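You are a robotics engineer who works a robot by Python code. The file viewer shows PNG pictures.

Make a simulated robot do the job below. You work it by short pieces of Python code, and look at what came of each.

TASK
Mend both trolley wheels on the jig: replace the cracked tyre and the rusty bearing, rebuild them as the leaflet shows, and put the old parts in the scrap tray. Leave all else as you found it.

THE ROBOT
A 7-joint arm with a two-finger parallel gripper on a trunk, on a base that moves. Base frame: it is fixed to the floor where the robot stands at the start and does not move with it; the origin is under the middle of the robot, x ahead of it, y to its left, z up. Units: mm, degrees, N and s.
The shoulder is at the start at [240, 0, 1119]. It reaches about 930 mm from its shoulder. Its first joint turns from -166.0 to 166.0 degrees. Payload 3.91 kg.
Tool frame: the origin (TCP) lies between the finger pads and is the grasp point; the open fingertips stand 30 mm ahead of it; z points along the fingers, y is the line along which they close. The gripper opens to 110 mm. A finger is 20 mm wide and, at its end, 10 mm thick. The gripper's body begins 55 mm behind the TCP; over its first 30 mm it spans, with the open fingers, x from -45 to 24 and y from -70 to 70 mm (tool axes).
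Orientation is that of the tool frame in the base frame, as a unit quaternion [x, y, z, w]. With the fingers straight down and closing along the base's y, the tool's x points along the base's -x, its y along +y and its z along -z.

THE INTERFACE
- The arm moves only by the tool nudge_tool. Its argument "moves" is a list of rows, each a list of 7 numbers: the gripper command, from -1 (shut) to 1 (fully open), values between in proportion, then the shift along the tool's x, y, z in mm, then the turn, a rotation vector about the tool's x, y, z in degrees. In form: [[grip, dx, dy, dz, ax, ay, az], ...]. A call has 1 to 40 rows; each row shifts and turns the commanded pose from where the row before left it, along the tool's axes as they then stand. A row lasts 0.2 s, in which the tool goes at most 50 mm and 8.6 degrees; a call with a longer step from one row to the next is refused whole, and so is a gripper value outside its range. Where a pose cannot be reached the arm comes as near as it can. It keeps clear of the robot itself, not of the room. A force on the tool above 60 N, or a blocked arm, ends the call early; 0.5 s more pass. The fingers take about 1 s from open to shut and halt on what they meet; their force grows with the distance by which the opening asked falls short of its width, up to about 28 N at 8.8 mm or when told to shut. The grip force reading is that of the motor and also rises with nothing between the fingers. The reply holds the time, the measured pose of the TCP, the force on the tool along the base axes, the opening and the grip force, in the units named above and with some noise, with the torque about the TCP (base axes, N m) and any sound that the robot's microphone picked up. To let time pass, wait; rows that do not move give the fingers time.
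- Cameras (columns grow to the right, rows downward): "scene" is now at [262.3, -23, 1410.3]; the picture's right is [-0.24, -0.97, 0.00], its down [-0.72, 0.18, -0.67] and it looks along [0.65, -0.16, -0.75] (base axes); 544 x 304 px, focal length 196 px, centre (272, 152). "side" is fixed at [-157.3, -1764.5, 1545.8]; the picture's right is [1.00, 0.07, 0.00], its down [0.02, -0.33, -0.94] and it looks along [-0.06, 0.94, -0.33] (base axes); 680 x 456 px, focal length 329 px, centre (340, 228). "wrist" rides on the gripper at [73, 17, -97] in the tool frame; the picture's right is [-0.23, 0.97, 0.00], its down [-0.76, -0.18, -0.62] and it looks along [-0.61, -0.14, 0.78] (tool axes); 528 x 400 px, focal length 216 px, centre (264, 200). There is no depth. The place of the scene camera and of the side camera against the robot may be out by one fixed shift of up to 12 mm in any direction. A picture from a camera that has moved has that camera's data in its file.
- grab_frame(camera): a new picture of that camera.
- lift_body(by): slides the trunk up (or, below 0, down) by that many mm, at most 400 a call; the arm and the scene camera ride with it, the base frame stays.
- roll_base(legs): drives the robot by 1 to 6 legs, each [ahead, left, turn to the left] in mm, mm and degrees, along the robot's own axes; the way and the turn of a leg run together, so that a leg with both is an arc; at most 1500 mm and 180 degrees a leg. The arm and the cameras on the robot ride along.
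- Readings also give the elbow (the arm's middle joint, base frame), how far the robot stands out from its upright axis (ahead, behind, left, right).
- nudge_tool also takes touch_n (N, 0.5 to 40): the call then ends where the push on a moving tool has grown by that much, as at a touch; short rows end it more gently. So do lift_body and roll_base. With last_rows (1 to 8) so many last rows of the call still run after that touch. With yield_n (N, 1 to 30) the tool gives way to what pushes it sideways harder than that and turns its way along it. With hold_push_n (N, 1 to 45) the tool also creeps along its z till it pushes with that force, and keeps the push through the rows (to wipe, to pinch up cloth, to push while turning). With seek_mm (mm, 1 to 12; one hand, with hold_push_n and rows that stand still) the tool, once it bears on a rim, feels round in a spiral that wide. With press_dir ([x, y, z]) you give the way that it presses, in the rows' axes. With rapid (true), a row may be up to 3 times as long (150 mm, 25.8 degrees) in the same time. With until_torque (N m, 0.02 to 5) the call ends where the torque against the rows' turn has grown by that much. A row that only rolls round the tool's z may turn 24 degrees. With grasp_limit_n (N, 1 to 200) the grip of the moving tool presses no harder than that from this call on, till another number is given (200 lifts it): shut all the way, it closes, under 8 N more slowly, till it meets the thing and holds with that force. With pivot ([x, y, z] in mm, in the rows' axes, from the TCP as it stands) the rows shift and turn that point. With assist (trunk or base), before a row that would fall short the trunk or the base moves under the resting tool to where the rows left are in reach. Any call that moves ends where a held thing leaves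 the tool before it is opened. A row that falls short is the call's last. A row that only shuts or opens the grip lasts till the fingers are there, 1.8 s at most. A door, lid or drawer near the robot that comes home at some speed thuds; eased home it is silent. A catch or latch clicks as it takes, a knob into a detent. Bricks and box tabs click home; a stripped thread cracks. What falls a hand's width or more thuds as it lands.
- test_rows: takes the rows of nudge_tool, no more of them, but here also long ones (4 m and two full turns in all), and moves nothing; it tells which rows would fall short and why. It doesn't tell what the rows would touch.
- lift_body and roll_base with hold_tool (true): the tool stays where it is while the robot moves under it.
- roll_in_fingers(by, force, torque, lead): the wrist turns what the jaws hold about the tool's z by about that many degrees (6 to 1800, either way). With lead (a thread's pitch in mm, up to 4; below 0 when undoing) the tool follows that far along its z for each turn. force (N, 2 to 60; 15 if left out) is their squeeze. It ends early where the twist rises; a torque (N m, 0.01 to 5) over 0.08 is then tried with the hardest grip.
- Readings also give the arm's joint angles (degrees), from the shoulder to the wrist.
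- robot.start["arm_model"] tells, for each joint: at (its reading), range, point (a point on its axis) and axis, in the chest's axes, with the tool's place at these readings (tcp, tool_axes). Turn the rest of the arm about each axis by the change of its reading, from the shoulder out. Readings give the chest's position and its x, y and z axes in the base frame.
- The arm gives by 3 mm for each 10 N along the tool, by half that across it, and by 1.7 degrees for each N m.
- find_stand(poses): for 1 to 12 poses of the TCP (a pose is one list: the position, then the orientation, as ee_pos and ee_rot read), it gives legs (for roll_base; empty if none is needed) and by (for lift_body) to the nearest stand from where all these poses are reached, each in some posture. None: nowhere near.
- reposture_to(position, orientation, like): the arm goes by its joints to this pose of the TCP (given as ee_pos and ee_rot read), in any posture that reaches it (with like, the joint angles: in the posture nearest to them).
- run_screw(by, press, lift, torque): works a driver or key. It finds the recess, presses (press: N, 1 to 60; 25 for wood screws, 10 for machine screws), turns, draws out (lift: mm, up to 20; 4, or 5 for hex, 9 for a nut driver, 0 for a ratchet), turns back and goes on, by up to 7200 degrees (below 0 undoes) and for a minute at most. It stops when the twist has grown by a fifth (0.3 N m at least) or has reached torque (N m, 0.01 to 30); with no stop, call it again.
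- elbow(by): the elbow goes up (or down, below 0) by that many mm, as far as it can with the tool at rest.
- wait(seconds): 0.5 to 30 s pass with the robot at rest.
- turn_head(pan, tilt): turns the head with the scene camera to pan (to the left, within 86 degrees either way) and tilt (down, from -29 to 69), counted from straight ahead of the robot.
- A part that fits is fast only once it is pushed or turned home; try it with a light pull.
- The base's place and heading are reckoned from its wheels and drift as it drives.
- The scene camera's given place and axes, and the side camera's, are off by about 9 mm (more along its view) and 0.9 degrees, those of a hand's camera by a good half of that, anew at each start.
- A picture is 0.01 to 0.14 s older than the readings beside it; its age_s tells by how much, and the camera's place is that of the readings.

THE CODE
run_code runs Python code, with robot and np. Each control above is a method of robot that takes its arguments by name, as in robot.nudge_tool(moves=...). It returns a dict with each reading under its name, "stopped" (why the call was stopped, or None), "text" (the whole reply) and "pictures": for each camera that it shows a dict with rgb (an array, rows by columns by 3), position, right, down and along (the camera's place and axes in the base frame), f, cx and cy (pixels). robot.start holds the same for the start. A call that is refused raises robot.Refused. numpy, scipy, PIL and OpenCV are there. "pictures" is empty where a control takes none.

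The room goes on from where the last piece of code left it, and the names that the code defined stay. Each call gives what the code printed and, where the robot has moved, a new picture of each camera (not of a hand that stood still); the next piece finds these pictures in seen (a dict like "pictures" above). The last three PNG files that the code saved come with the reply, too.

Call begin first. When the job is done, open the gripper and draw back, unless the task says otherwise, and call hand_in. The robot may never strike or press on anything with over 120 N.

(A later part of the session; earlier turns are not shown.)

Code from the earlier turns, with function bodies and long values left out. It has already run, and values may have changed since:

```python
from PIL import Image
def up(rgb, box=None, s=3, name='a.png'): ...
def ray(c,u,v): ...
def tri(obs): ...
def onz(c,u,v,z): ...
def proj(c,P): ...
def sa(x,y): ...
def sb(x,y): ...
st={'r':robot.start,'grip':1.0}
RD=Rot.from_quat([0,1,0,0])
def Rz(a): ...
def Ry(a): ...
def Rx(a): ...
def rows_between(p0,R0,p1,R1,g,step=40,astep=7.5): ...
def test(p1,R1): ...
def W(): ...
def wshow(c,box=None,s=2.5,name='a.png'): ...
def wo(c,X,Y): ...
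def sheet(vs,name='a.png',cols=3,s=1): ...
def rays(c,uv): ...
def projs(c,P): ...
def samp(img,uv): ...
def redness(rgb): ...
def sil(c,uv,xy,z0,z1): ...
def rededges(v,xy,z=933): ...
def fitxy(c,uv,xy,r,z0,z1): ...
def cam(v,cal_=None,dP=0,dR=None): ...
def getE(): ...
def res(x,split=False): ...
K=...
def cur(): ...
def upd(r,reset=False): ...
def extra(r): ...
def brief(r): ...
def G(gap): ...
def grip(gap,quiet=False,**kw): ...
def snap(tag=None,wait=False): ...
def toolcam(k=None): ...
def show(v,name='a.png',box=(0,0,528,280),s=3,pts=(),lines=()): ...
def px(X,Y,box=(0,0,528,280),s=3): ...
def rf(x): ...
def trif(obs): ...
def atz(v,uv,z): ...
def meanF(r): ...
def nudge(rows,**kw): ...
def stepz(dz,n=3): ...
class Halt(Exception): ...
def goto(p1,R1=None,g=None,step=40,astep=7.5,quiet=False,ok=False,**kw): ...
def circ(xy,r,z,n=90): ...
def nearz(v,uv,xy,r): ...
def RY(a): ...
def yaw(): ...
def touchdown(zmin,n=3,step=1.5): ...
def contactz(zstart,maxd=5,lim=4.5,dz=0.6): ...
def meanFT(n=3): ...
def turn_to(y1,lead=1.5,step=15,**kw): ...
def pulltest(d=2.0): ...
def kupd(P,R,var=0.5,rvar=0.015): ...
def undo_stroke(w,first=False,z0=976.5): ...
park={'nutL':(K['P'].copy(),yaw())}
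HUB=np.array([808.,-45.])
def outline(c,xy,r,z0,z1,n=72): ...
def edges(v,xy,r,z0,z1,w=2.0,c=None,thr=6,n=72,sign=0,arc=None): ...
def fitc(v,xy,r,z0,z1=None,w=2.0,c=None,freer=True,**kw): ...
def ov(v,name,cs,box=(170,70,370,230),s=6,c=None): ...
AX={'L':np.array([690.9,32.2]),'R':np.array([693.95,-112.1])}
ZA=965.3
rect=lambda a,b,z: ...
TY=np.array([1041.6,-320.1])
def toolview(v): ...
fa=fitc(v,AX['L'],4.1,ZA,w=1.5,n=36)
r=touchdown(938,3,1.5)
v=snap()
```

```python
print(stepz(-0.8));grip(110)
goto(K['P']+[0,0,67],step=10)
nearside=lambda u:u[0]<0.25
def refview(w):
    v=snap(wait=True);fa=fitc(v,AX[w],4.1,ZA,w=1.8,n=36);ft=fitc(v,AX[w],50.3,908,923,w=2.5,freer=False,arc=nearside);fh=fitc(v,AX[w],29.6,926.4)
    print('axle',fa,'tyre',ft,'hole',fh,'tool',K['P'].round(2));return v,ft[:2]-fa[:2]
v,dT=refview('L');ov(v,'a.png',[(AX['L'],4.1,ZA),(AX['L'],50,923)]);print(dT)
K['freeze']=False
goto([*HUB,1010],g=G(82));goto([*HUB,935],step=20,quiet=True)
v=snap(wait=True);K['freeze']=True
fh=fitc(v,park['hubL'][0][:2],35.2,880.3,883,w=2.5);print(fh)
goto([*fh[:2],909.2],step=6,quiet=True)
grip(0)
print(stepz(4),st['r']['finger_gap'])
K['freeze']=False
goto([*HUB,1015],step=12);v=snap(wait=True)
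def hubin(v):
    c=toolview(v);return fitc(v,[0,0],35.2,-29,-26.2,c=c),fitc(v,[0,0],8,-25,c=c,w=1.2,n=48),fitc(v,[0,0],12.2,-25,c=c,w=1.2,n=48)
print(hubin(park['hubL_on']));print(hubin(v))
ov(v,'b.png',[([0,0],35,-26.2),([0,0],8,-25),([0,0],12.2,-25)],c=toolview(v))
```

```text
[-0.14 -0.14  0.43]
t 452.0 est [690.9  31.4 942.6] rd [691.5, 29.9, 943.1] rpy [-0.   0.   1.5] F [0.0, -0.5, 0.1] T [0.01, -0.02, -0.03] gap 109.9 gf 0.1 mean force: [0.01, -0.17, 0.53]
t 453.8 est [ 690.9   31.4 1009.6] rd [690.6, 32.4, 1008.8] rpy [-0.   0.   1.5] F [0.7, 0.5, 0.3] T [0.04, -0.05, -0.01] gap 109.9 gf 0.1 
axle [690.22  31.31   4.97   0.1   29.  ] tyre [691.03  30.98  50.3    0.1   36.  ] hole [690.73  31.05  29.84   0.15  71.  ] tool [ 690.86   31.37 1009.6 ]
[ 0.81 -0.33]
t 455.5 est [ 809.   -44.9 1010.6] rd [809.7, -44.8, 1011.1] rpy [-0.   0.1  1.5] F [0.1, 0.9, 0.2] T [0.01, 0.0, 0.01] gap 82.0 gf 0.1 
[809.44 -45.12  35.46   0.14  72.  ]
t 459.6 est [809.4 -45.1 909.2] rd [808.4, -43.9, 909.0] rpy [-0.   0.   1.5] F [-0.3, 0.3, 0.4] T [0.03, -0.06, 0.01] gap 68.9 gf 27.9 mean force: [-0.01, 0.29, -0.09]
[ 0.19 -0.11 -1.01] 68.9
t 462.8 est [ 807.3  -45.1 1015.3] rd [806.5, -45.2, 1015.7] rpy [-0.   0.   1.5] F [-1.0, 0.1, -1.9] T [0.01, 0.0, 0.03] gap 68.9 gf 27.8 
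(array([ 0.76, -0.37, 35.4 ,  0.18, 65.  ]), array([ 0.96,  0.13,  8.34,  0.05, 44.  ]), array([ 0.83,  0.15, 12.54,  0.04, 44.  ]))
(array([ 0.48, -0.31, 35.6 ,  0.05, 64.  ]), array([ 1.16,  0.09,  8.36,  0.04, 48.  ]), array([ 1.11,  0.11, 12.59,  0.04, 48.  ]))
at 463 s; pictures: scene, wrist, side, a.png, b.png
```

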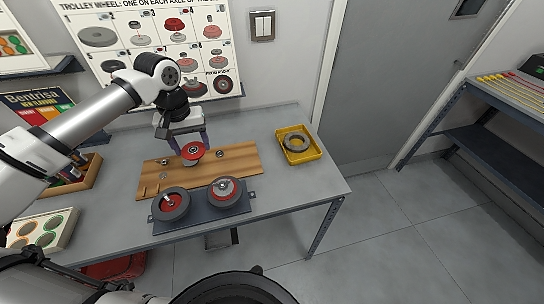

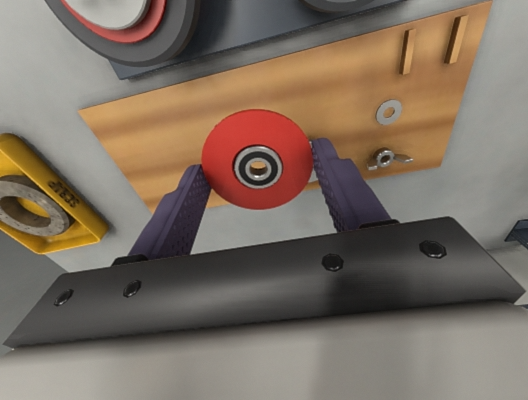

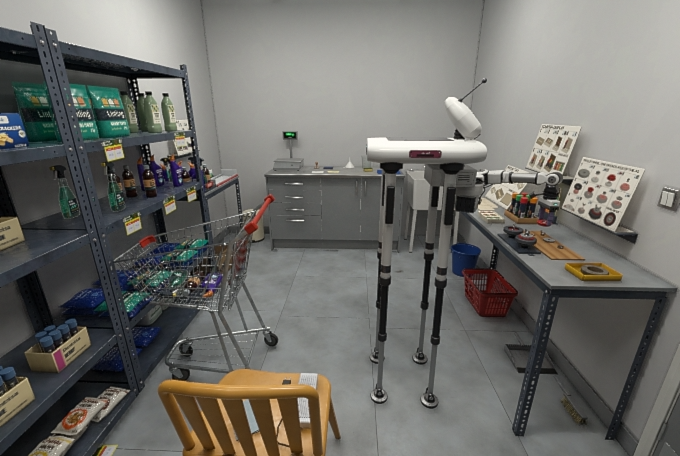

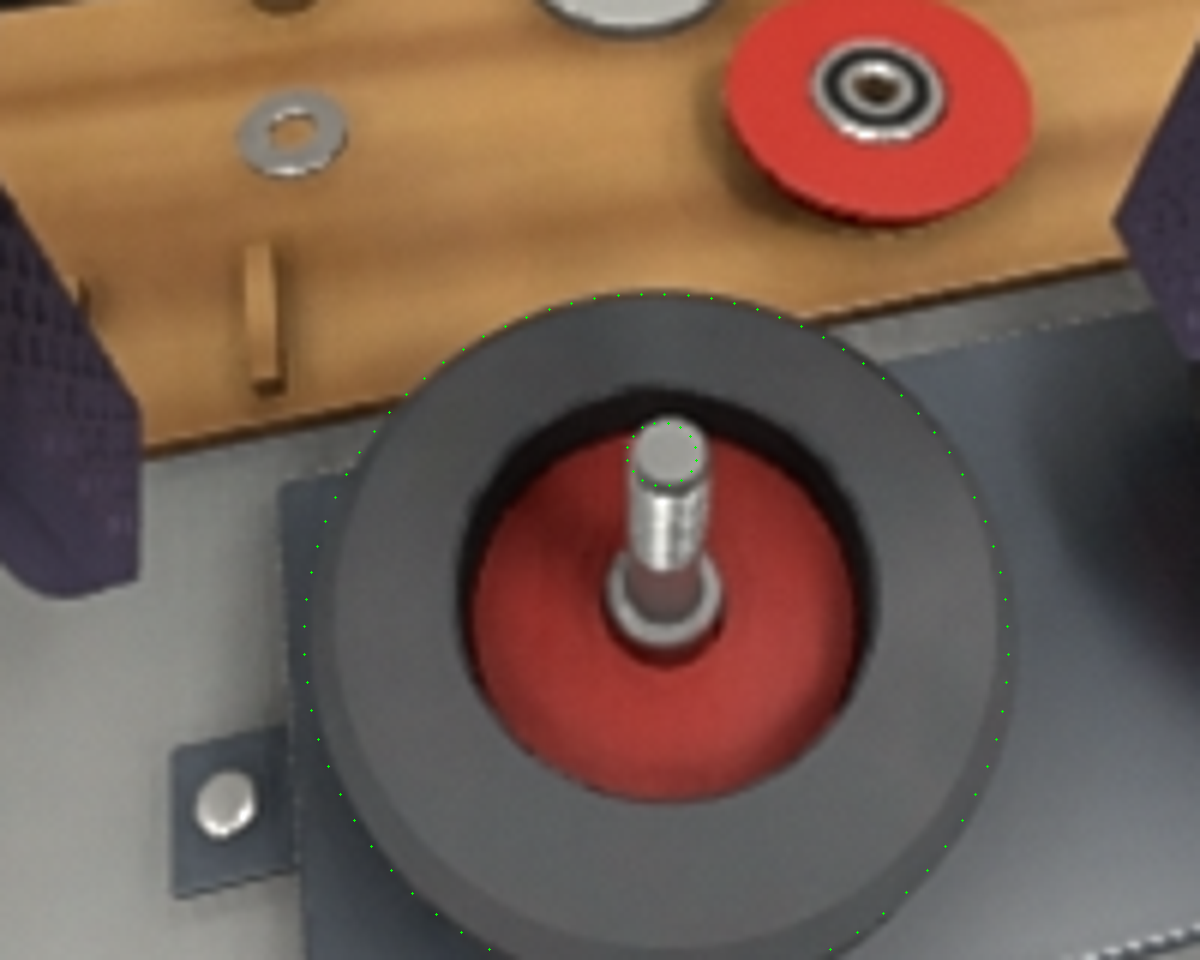

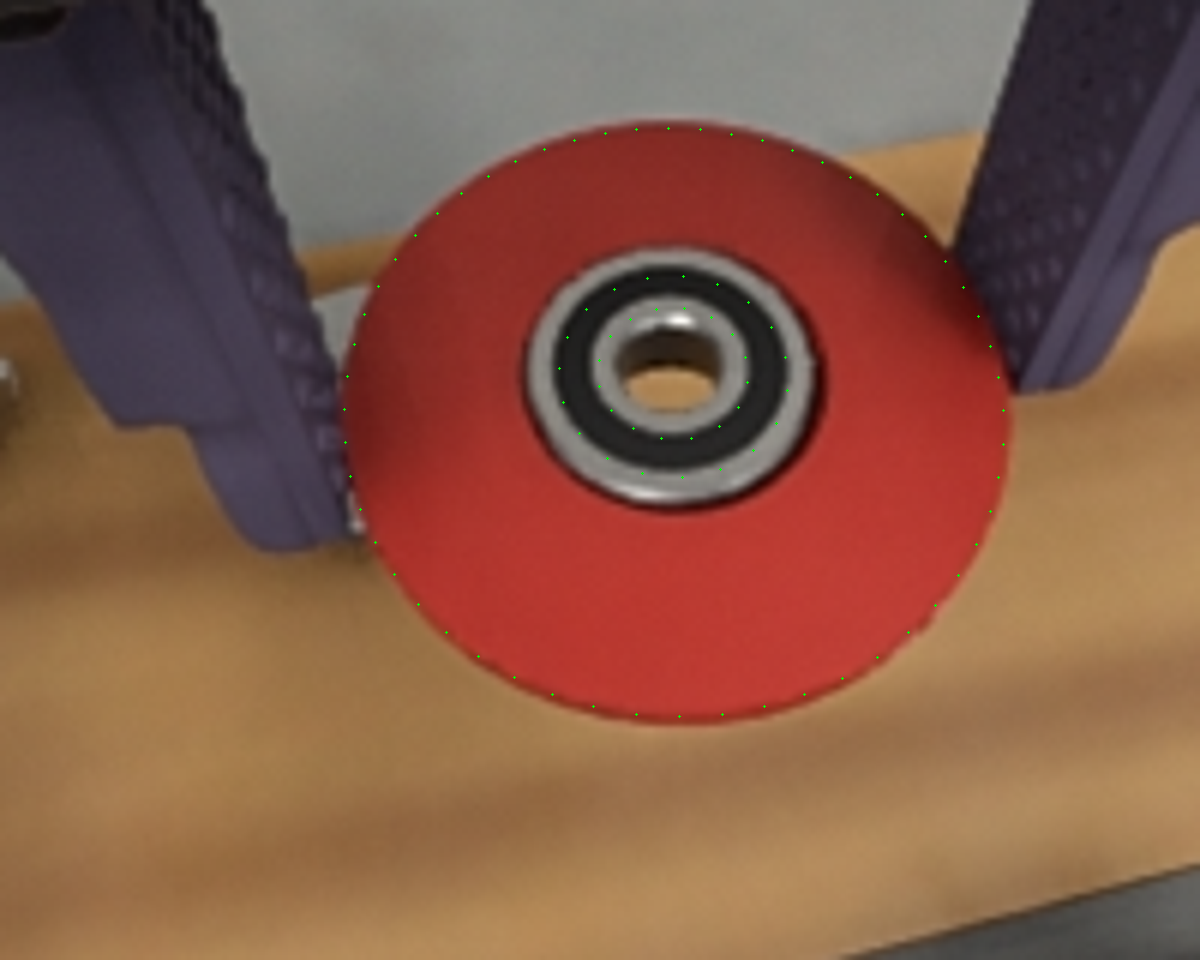

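```python
v=park['hubL_on'];print('axle in tool then',fitc(v,[0.5,0],4.1,ZA-v['Pt'][2],c=toolview(v),w=1.2,n=36))
dT=np.array([0,-0.35])
def align(w,off,dT,z,n=2,yw=1.4):
    "put the TCP at axle - off, judged by the near side of the tyre's outline"
    for i in range(n):
        v=snap(wait=True);K['freeze']=True
        ft=fitc(v,AX[w],50.3,908,923,w=2.5,freer=False,arc=nearside);tgt=ft[:2]-dT-off
        print(' tyre',ft,'shift',(tgt-K['P'][:2]).round(2))
        if i==n-1 and np.linalg.norm(tgt-K['P'][:2])<0.2:break
        goto([*tgt,z],RY(yw),quiet=True)
    return v
goto([*AX['L'],1018],RY(1.4),step=12);goto([*AX['L'],1011],quiet=True)
v=align('L',np.array([0.5,0.]),dT,1011)
ov(v,'a.png',[(AX['L'],50,923)],(170,50,370,230))
ims=[]
for z in (1001,996,992,988):
    r=touchdown(z,2.5,1.5);v=snap();ims.append(show(v,None,(225,130,295,200),6));print(K['P'].round(1),r['contact_force'],r['stopped'])
    if r['stopped']:break
Image.fromarray(np.hstack(ims)).save('b.png')
```

```text
axle in tool then [ 0.81  0.64  4.11  0.06 34.  ]
t 466.0 est [ 691.    32.4 1017.3] rd [691.1, 32.6, 1016.5] rpy [-0.   0.   1.4] F [0.4, -0.1, -0.7] T [0.0, 0.0, 0.01] gap 68.9 gf 27.8 
 tyre [691.06  30.66  50.3    0.06  32.  ] shift [-0.07 -0.96]
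 tyre [691.36  30.62  50.3    0.08  30.  ] shift [ 0.3  -0.04]
[ 690.9   31.  1001. ] [-0.3, -0.7, -0.6] None
[690.9  31.  996. ] [-1.1, 0.0, -0.7] None
[690.9  31.  992. ] [-0.1, 0.3, -1.1] None
[690.9  31.  988. ] [-0.1, -0.1, -0.7] None
at 473 s; pictures: scene, wrist, side, a.png, b.png
```

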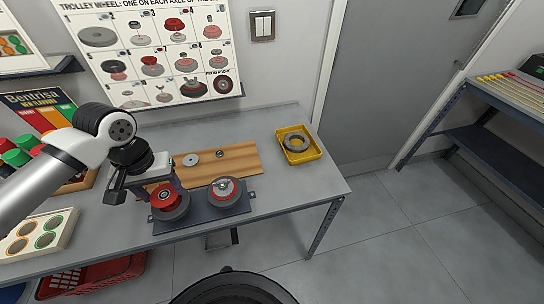

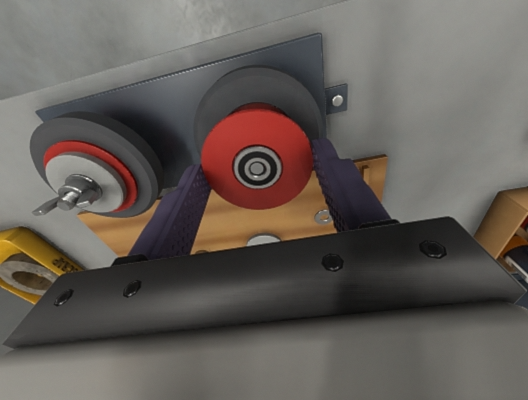

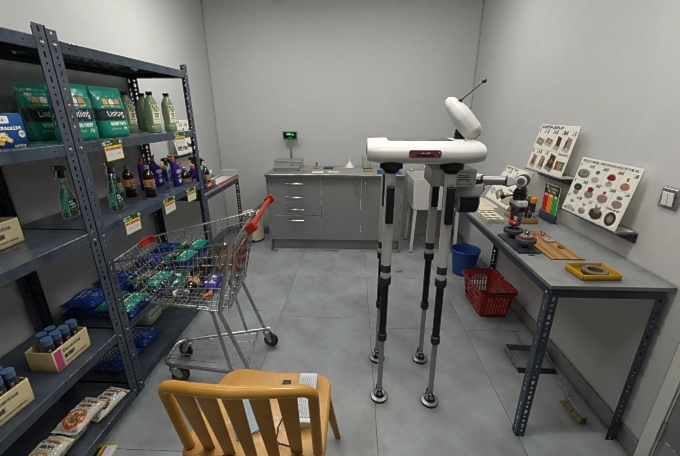

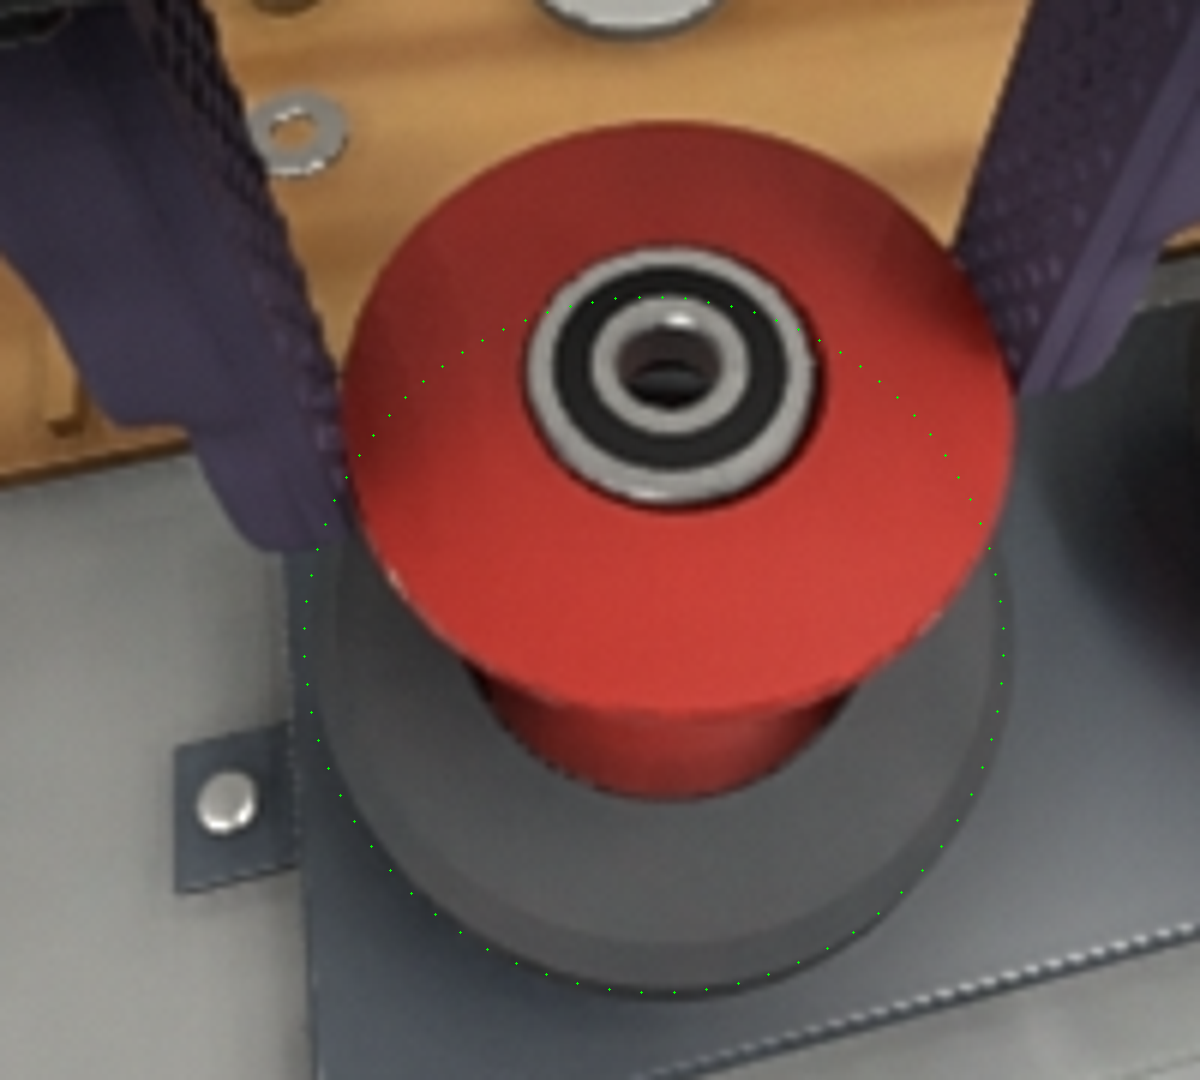

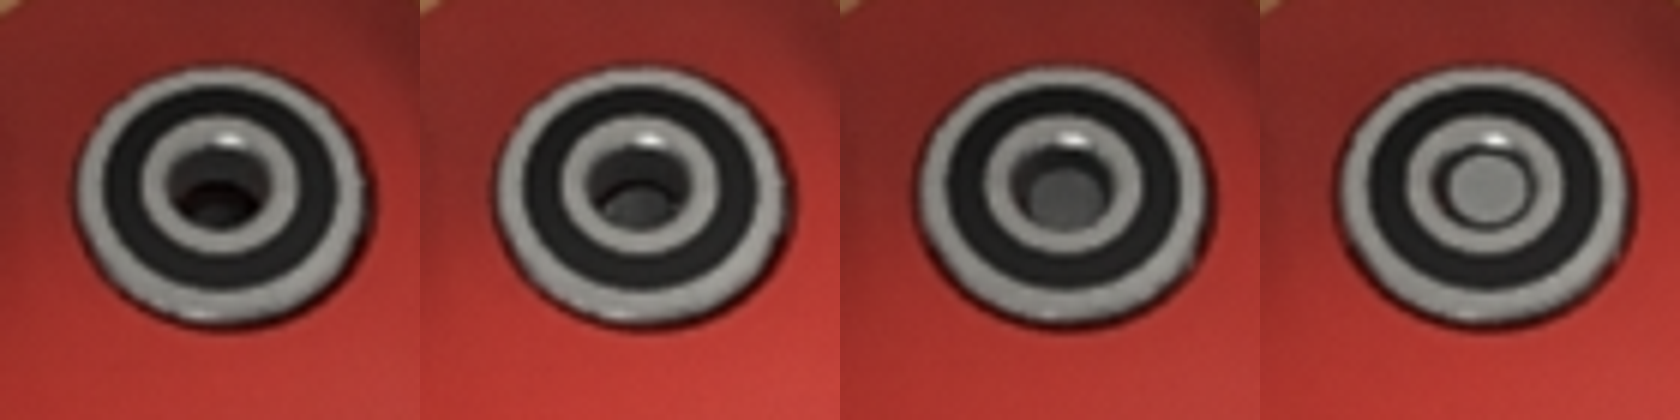

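```python
goto(K['P']+[0,-0.2,0],quiet=True)
r=touchdown(952,3,1.5);print(K['P'].round(1),r['stopped'])
print(meanFT())
v=snap();show(v,'a.png',(170,70,370,230),6)
```

```text
t 478.9 est [690.9  30.8 956.2] rd [691.8, 30.9, 956.2] rpy [0.  0.  1.4] F [0.6, 0.3, -0.1] T [0.01, -0.05, -0.01] gap 68.9 gf 27.9 stopped in row 24: the force on the tool changed by as much as was asked; the commanded pose now lies on the row's line, as far along as the tool got
[690.9  30.8 956.2] stopped in row 24: the force on the tool changed by as much as was asked; the commanded pose now lies on the row's line, as far along as the tool got
(array([-0.25, -0.06, -0.05]), array([ 0.01, -0.01,  0.01]))
at 480 s; pictures: scene, wrist, side, a.png
```

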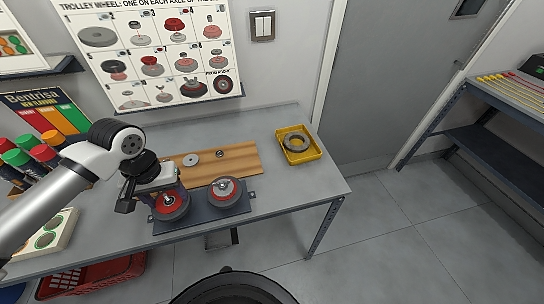

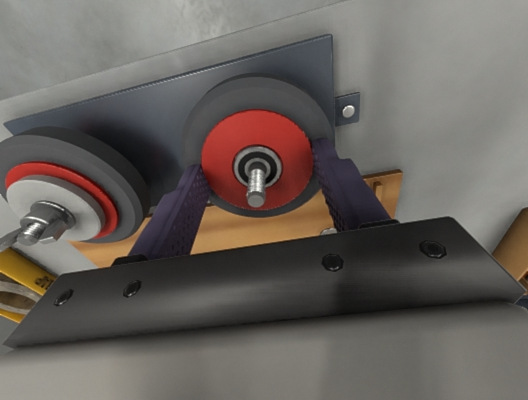

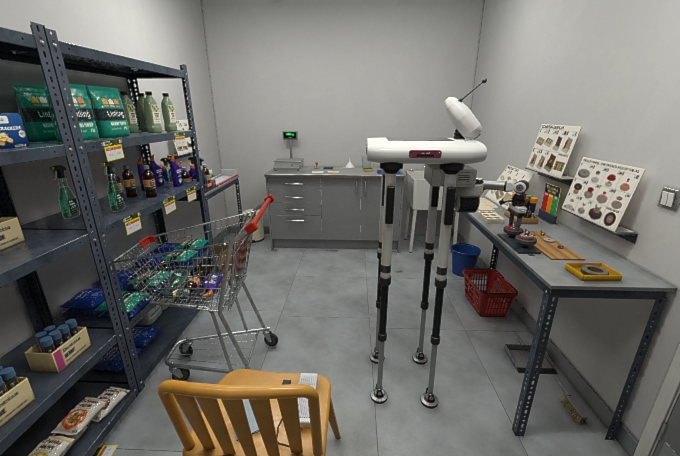

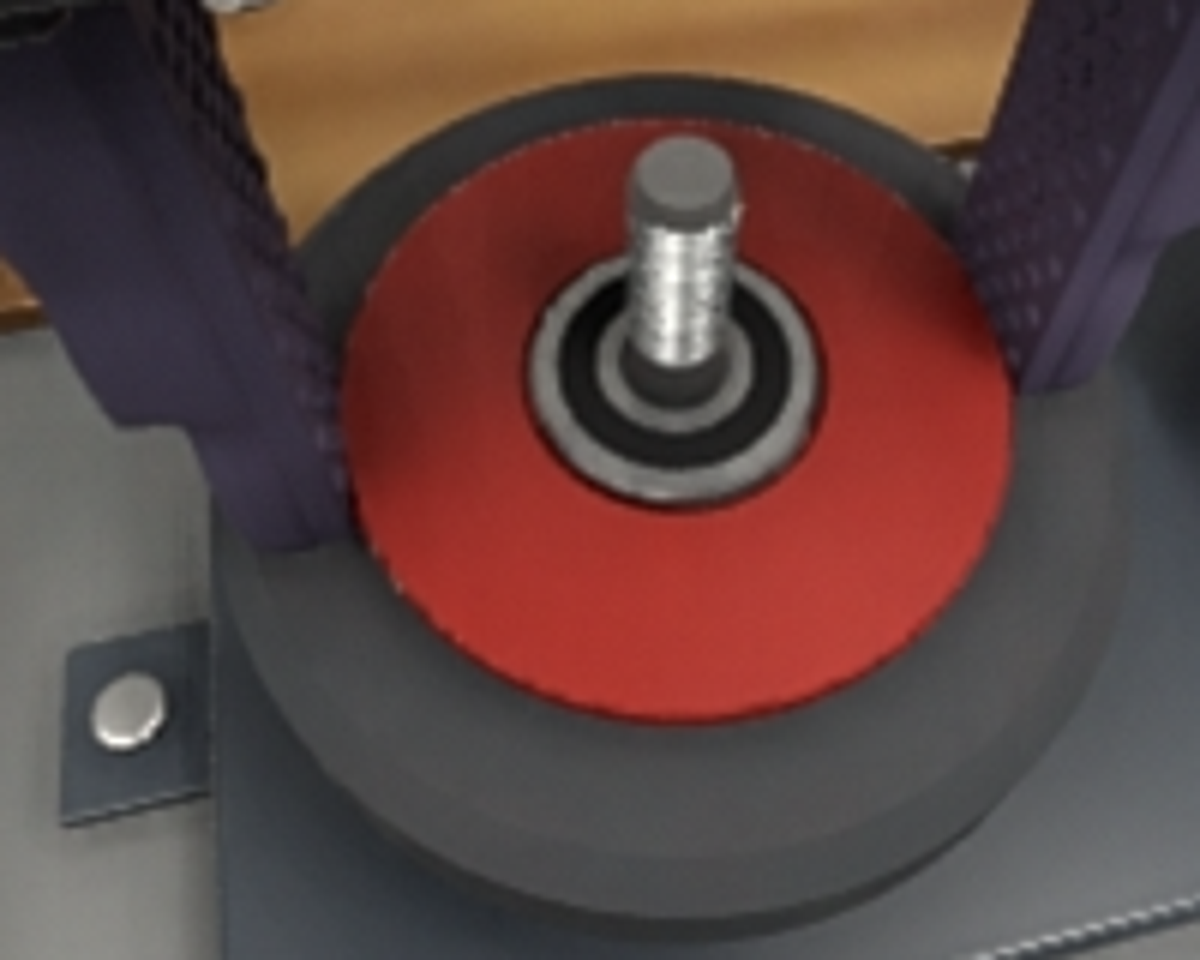

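```python
stepz(0.3);grip(82)
goto(K['P']+[0,0,45],step=10)
def axfit(v,guess):
    best=None
    for dx in (-0.7,0,0.7):
        f=fitc(v,np.array(guess)+[dx,0],4.1,ZA,w=0.9,n=48,freer=False)
        if best is None or f[3]<best[3]:best=f
    return best
def refview(w,name='a.png'):
    v=snap(wait=True);ft=fitc(v,AX[w],50.3,908,923,w=2.5,freer=False,arc=nearside);fa=axfit(v,ft[:2])
    print('axle',fa,'tyre',ft,'tool',K['P'].round(2),'dT',(ft[:2]-fa[:2]).round(2));ov(v,name,[(fa[:2],4.1,ZA),(ft[:2],50.3,923)]);return v,ft[:2]-fa[:2]
v,dT=refview('L');print(fitc(v,AX['L'],12.55,932,w=1.6,n=48))
K['freeze']=False
goto([*AX['L'],1015],quiet=True);g0=park['grdL'][0]
goto([*g0[:2],1010],g=G(68),quiet=True);goto([*g0[:2],925],step=20,quiet=True)
v=snap(wait=True);K['freeze']=True
fg=fitc(v,g0[:2],28,868,876,w=2.5);fgh=fitc(v,fg[:2],5.8,876,w=1.2,n=36);print(fg,fgh)
goto([*fg[:2],899.3],step=6,quiet=True)
grip(0)
print(stepz(4),st['r']['finger_gap'])
K['freeze']=False
goto([*g0[:2],1012],step=15);v=snap(wait=True)
c=toolview(v);gin=fitc(v,[0,0],28,-31,-23,c=c);print(gin,fitc(v,[0,0],5.8,-23,c=c,w=1.2,n=36))
ov(v,'b.png',[(gin[:2],28,-23),(gin[:2],5.8,-23)],c=c)
```

```text
t 481.5 est [690.9  30.8 956.5] rd [692.0, 31.0, 956.2] rpy [0.  0.  1.4] F [-0.3, -0.2, 0.1] T [-0.01, -0.02, 0.0] gap 81.8 gf 0.0 mean force: [-0.09, -0.13, 0.33]
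t 482.9 est [ 690.9   30.8 1001.5] rd [691.3, 31.1, 1002.6] rpy [0.  0.  1.4] F [-0.6, -0.6, 0.1] T [0.01, -0.02, -0.01] gap 81.8 gf 0.1 
axle [690.84  31.3    4.1    0.07  44.  ] tyre [690.99  31.12  50.3    0.07  35.  ] tool [ 690.86   30.77 1001.5 ] dT [ 0.15 -0.18]
[690.79  31.23  12.31   0.05  45.  ]
[876.15  -0.99  27.26   0.16  69.  ] [875.33  -0.74   5.54   0.05  36.  ]
t 489.8 est [876.1  -1.  899.3] rd [877.7, -1.1, 899.1] rpy [-0.1  0.1  1.5] F [-0.7, 0.5, -0.2] T [0.01, 0.0, -0.03] gap 54.7 gf 27.8 mean force: [-0.13, 0.05, 0.07]
[ 0.12 -0.26 -0.2 ] 54.7
t 492.7 est [ 875.1    0.1 1012.2] rd [874.6, 0.5, 1012.5] rpy [-0.   0.   1.5] F [0.7, -1.5, -1.0] T [-0.03, 0.02, 0.0] gap 54.7 gf 28.3 
[ 0.19 -0.21 27.07  0.22 61.  ] [-1.21 -0.12  5.82  0.08 35.  ]
at 493 s; pictures: scene, wrist, side, a.png, b.png
```

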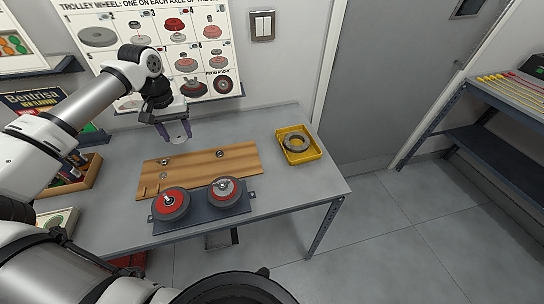

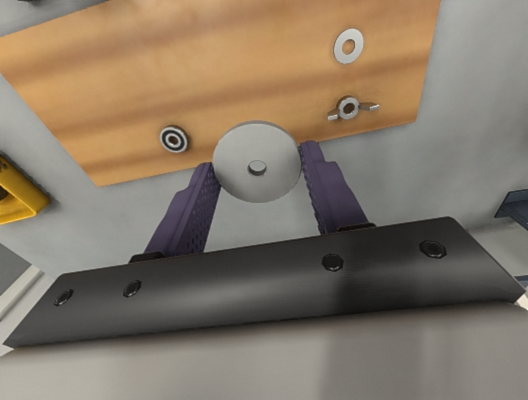

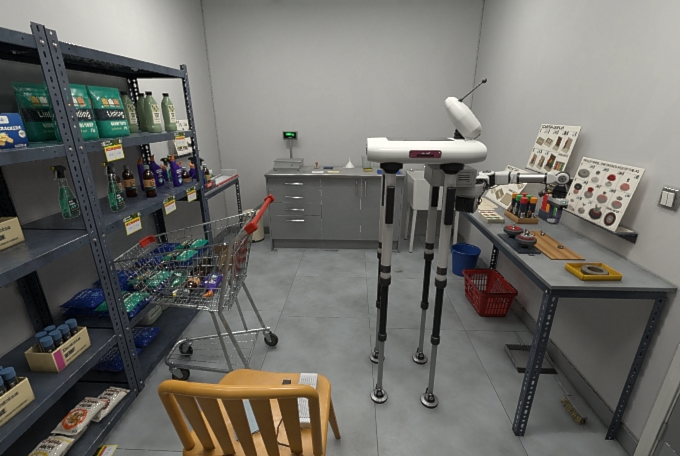

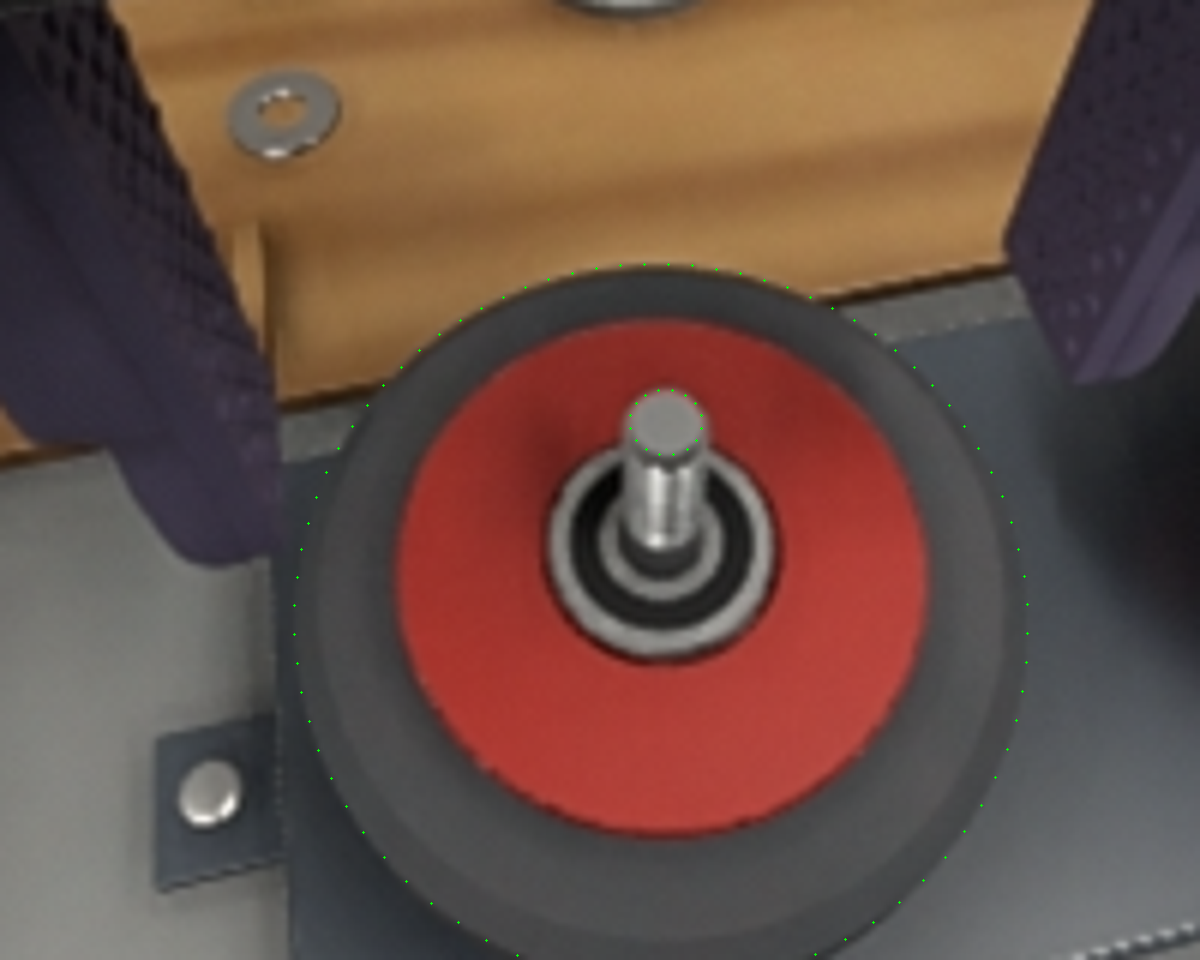

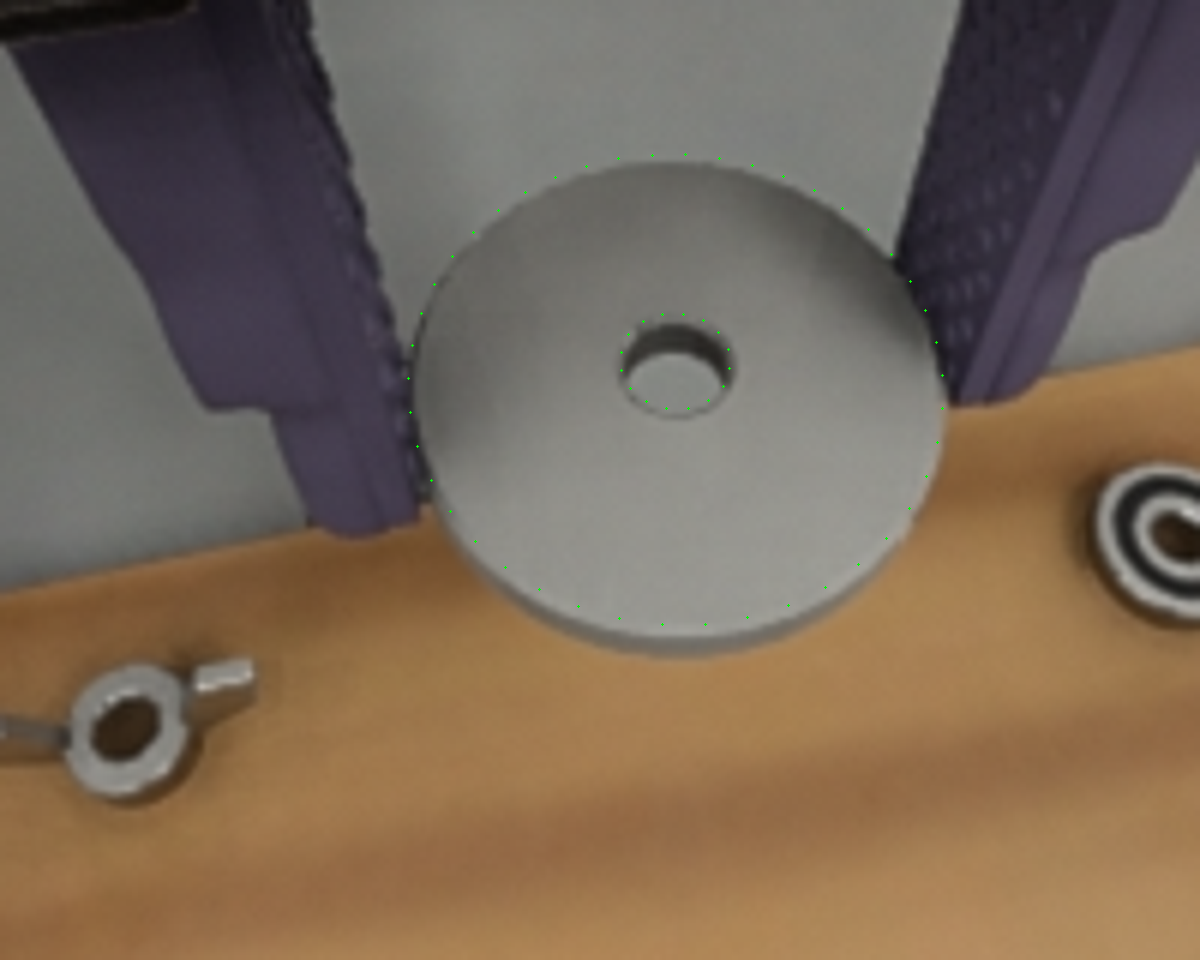

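```python
AX['L']=np.array([690.9,31.5])
goto([*AX['L'],1012],RY(1.4),step=15);goto([*AX['L'],1002],quiet=True)
v=align('L',np.array([-1.1,-0.1]),dT,1002)
ims=[]
for z in (993,988):
    r=touchdown(z,2.5,1.5);v=snap();ims.append(show(v,None,(225,130,295,200),6));print(K['P'].round(1),r['contact_force'],r['stopped'])
    if r['stopped']:break
else:
    r=touchdown(958,3,1.5);print(K['P'].round(1),meanFT())
Image.fromarray(np.hstack(ims)).save('b.png')
v=snap();show(v,'a.png',(170,70,370,230),6)
```

```text
t 496.2 est [ 690.6   31.7 1012.1] rd [690.2, 31.9, 1012.2] rpy [-0.1  0.   1.4] F [0.7, 0.1, -0.3] T [0.0, 0.0, -0.01] gap 54.7 gf 28.1 
 tyre [691.24  30.99  50.3    0.05  30.  ] shift [ 1.5  -0.23]
 tyre [690.72  31.19  50.3    0.07  35.  ] shift [-0.52  0.2 ]
[691.7  31.5 993. ] [-1.4, -0.4, 0.6] None
[691.7  31.5 988. ] [-0.1, -0.4, -0.8] None
t 505.6 est [691.7  31.5 963.5] rd [692.9, 30.7, 963.5] rpy [0.  0.  1.4] F [-0.1, 0.7, -0.3] T [-0.01, 0.01, 0.0] gap 54.7 gf 27.4 stopped in row 19: the force on the tool changed by as much as was asked; the commanded pose now lies on the row's line, as far along as the tool got
[691.7  31.5 963.5] (array([ 0.14, -0.22,  0.38]), array([-0.02,  0.02, -0.04]))
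at 506 s; pictures: scene, wrist, side, b.png, a.png
```

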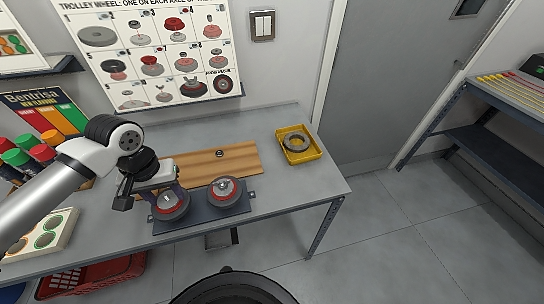

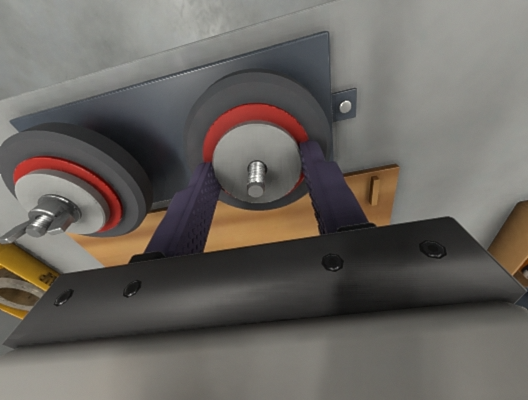

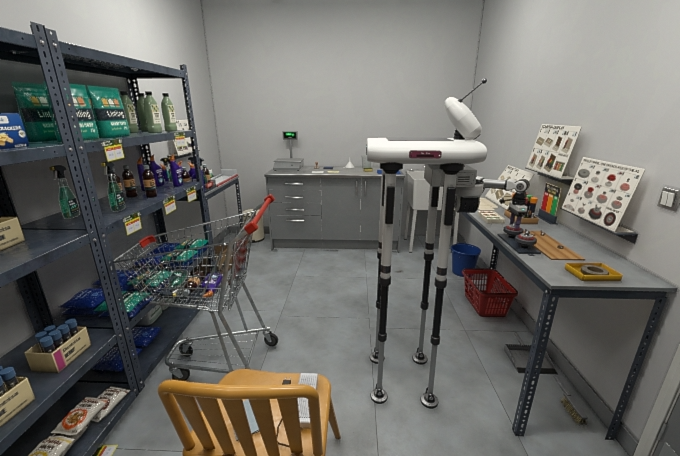

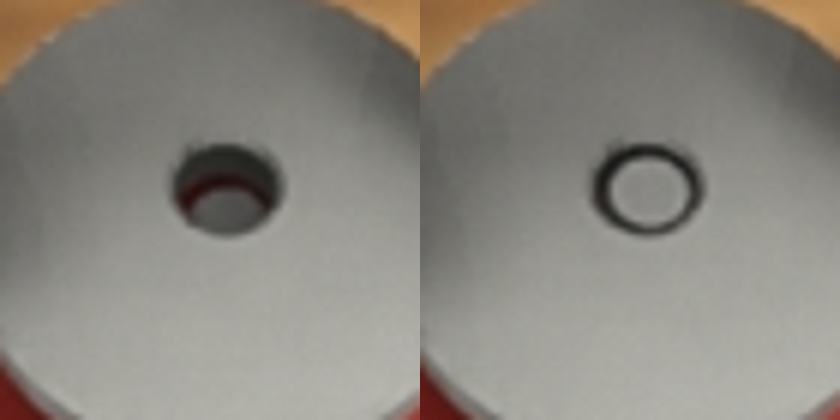

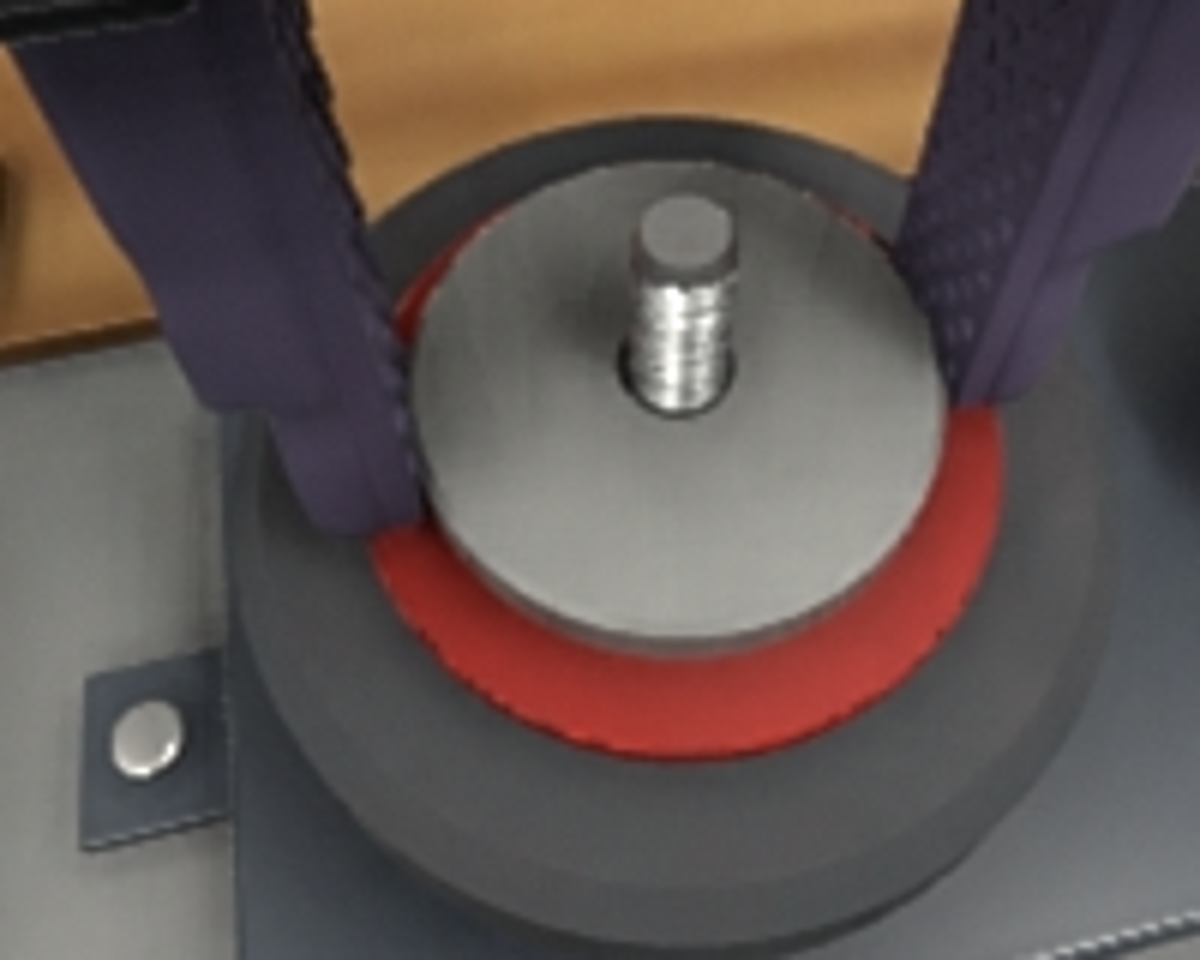

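```python
print(stepz(-0.5));grip(68)
goto(K['P']+[0,0,40],step=10)
v,dT=refview('L')
def pick_washer(p0,zup=1012):
    K['freeze']=False
    goto([*K['P'][:2],1015],quiet=True);goto([*p0[:2],1010],g=G(36),quiet=True);goto([*p0[:2],920],step=20,quiet=True)
    v=snap(wait=True);K['freeze']=True
    f=fitc(v,p0[:2],12.8,870,870.5,w=2.5,n=48);fh=fitc(v,f[:2],5.4,870.5,w=1.2,n=36);print(f,fh)
    goto([*f[:2],904],step=6,quiet=True)
    zc=contactz(900,5,lim=2.0);print(zc)
    goto([*K['P'][:2],zc+0.1],quiet=True)
    grip(0);assert 23<st['r']['finger_gap']<27
    print(stepz(4),st['r']['finger_gap'])
    K['freeze']=False
    goto([*p0[:2],930],step=8,quiet=True);v=snap(wait=True)
    c=toolview(v);win=fitc(v,[0,0],12.8,-29,-27.6,c=c,n=48);wh=fitc(v,win[:2],5.4,-27.6,c=c,w=1.2,n=36);print('in hand',win,wh)
    ov(v,'b.png',[(win[:2],12.8,-27.6),(wh[:2],5.4,-27.6)],c=c)
    goto([*p0[:2],zup],step=15,quiet=True)
    return win,wh
win,wh=pick_washer(park['wasL'][0])
```

```text
[0.16 0.21 0.11]
t 508.2 est [691.7  31.5 963. ] rd [691.6, 31.7, 962.8] rpy [0.  0.  1.4] F [0.3, -0.9, 0.1] T [-0.02, 0.02, -0.04] gap 67.7 gf 0.1 mean force: [-0.06, 0.01, 0.46]
t 509.4 est [ 691.7   31.5 1003. ] rd [690.9, 31.6, 1004.0] rpy [0.  0.  1.4] F [0.1, 0.1, -0.3] T [-0.01, 0.02, 0.0] gap 67.7 gf 0.0 
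axle [690.85  31.25   4.1    0.13  46.  ] tyre [690.86  31.05  50.3    0.1   35.  ] tool [ 691.67   31.47 1003.  ] dT [ 0.01 -0.2 ]
[834.57  89.04  12.84   0.09  48.  ] [834.26  89.08   5.6    0.1   36.  ]
[(np.float64(899.4), np.float64(-0.2)), (np.float64(898.8), np.float64(0.2)), (np.float64(898.2), np.float64(0.6)), (np.float64(897.6), np.float64(-0.1)), (np.float64(897.0), np.float64(1.9)), (np.float64(896.4), np.float64(2.5))]
897.4333333333332
t 522.3 est [834.6  89.  897.5] rd [833.6, 89.0, 898.2] rpy [ 0.  -0.   1.2] F [0.4, -0.2, -0.1] T [-0.03, 0.01, 0.05] gap 24.8 gf 28.4 mean force: [0.0, -0.31, 0.27]
[-0.27 -0.26 -0.01] 24.8
in hand [ 1.16 -0.51 12.98  0.16 36.  ] [ 0.84 -0.25  5.58  0.08 35.  ]
at 527 s; pictures: scene, wrist, side, a.png, b.png
```

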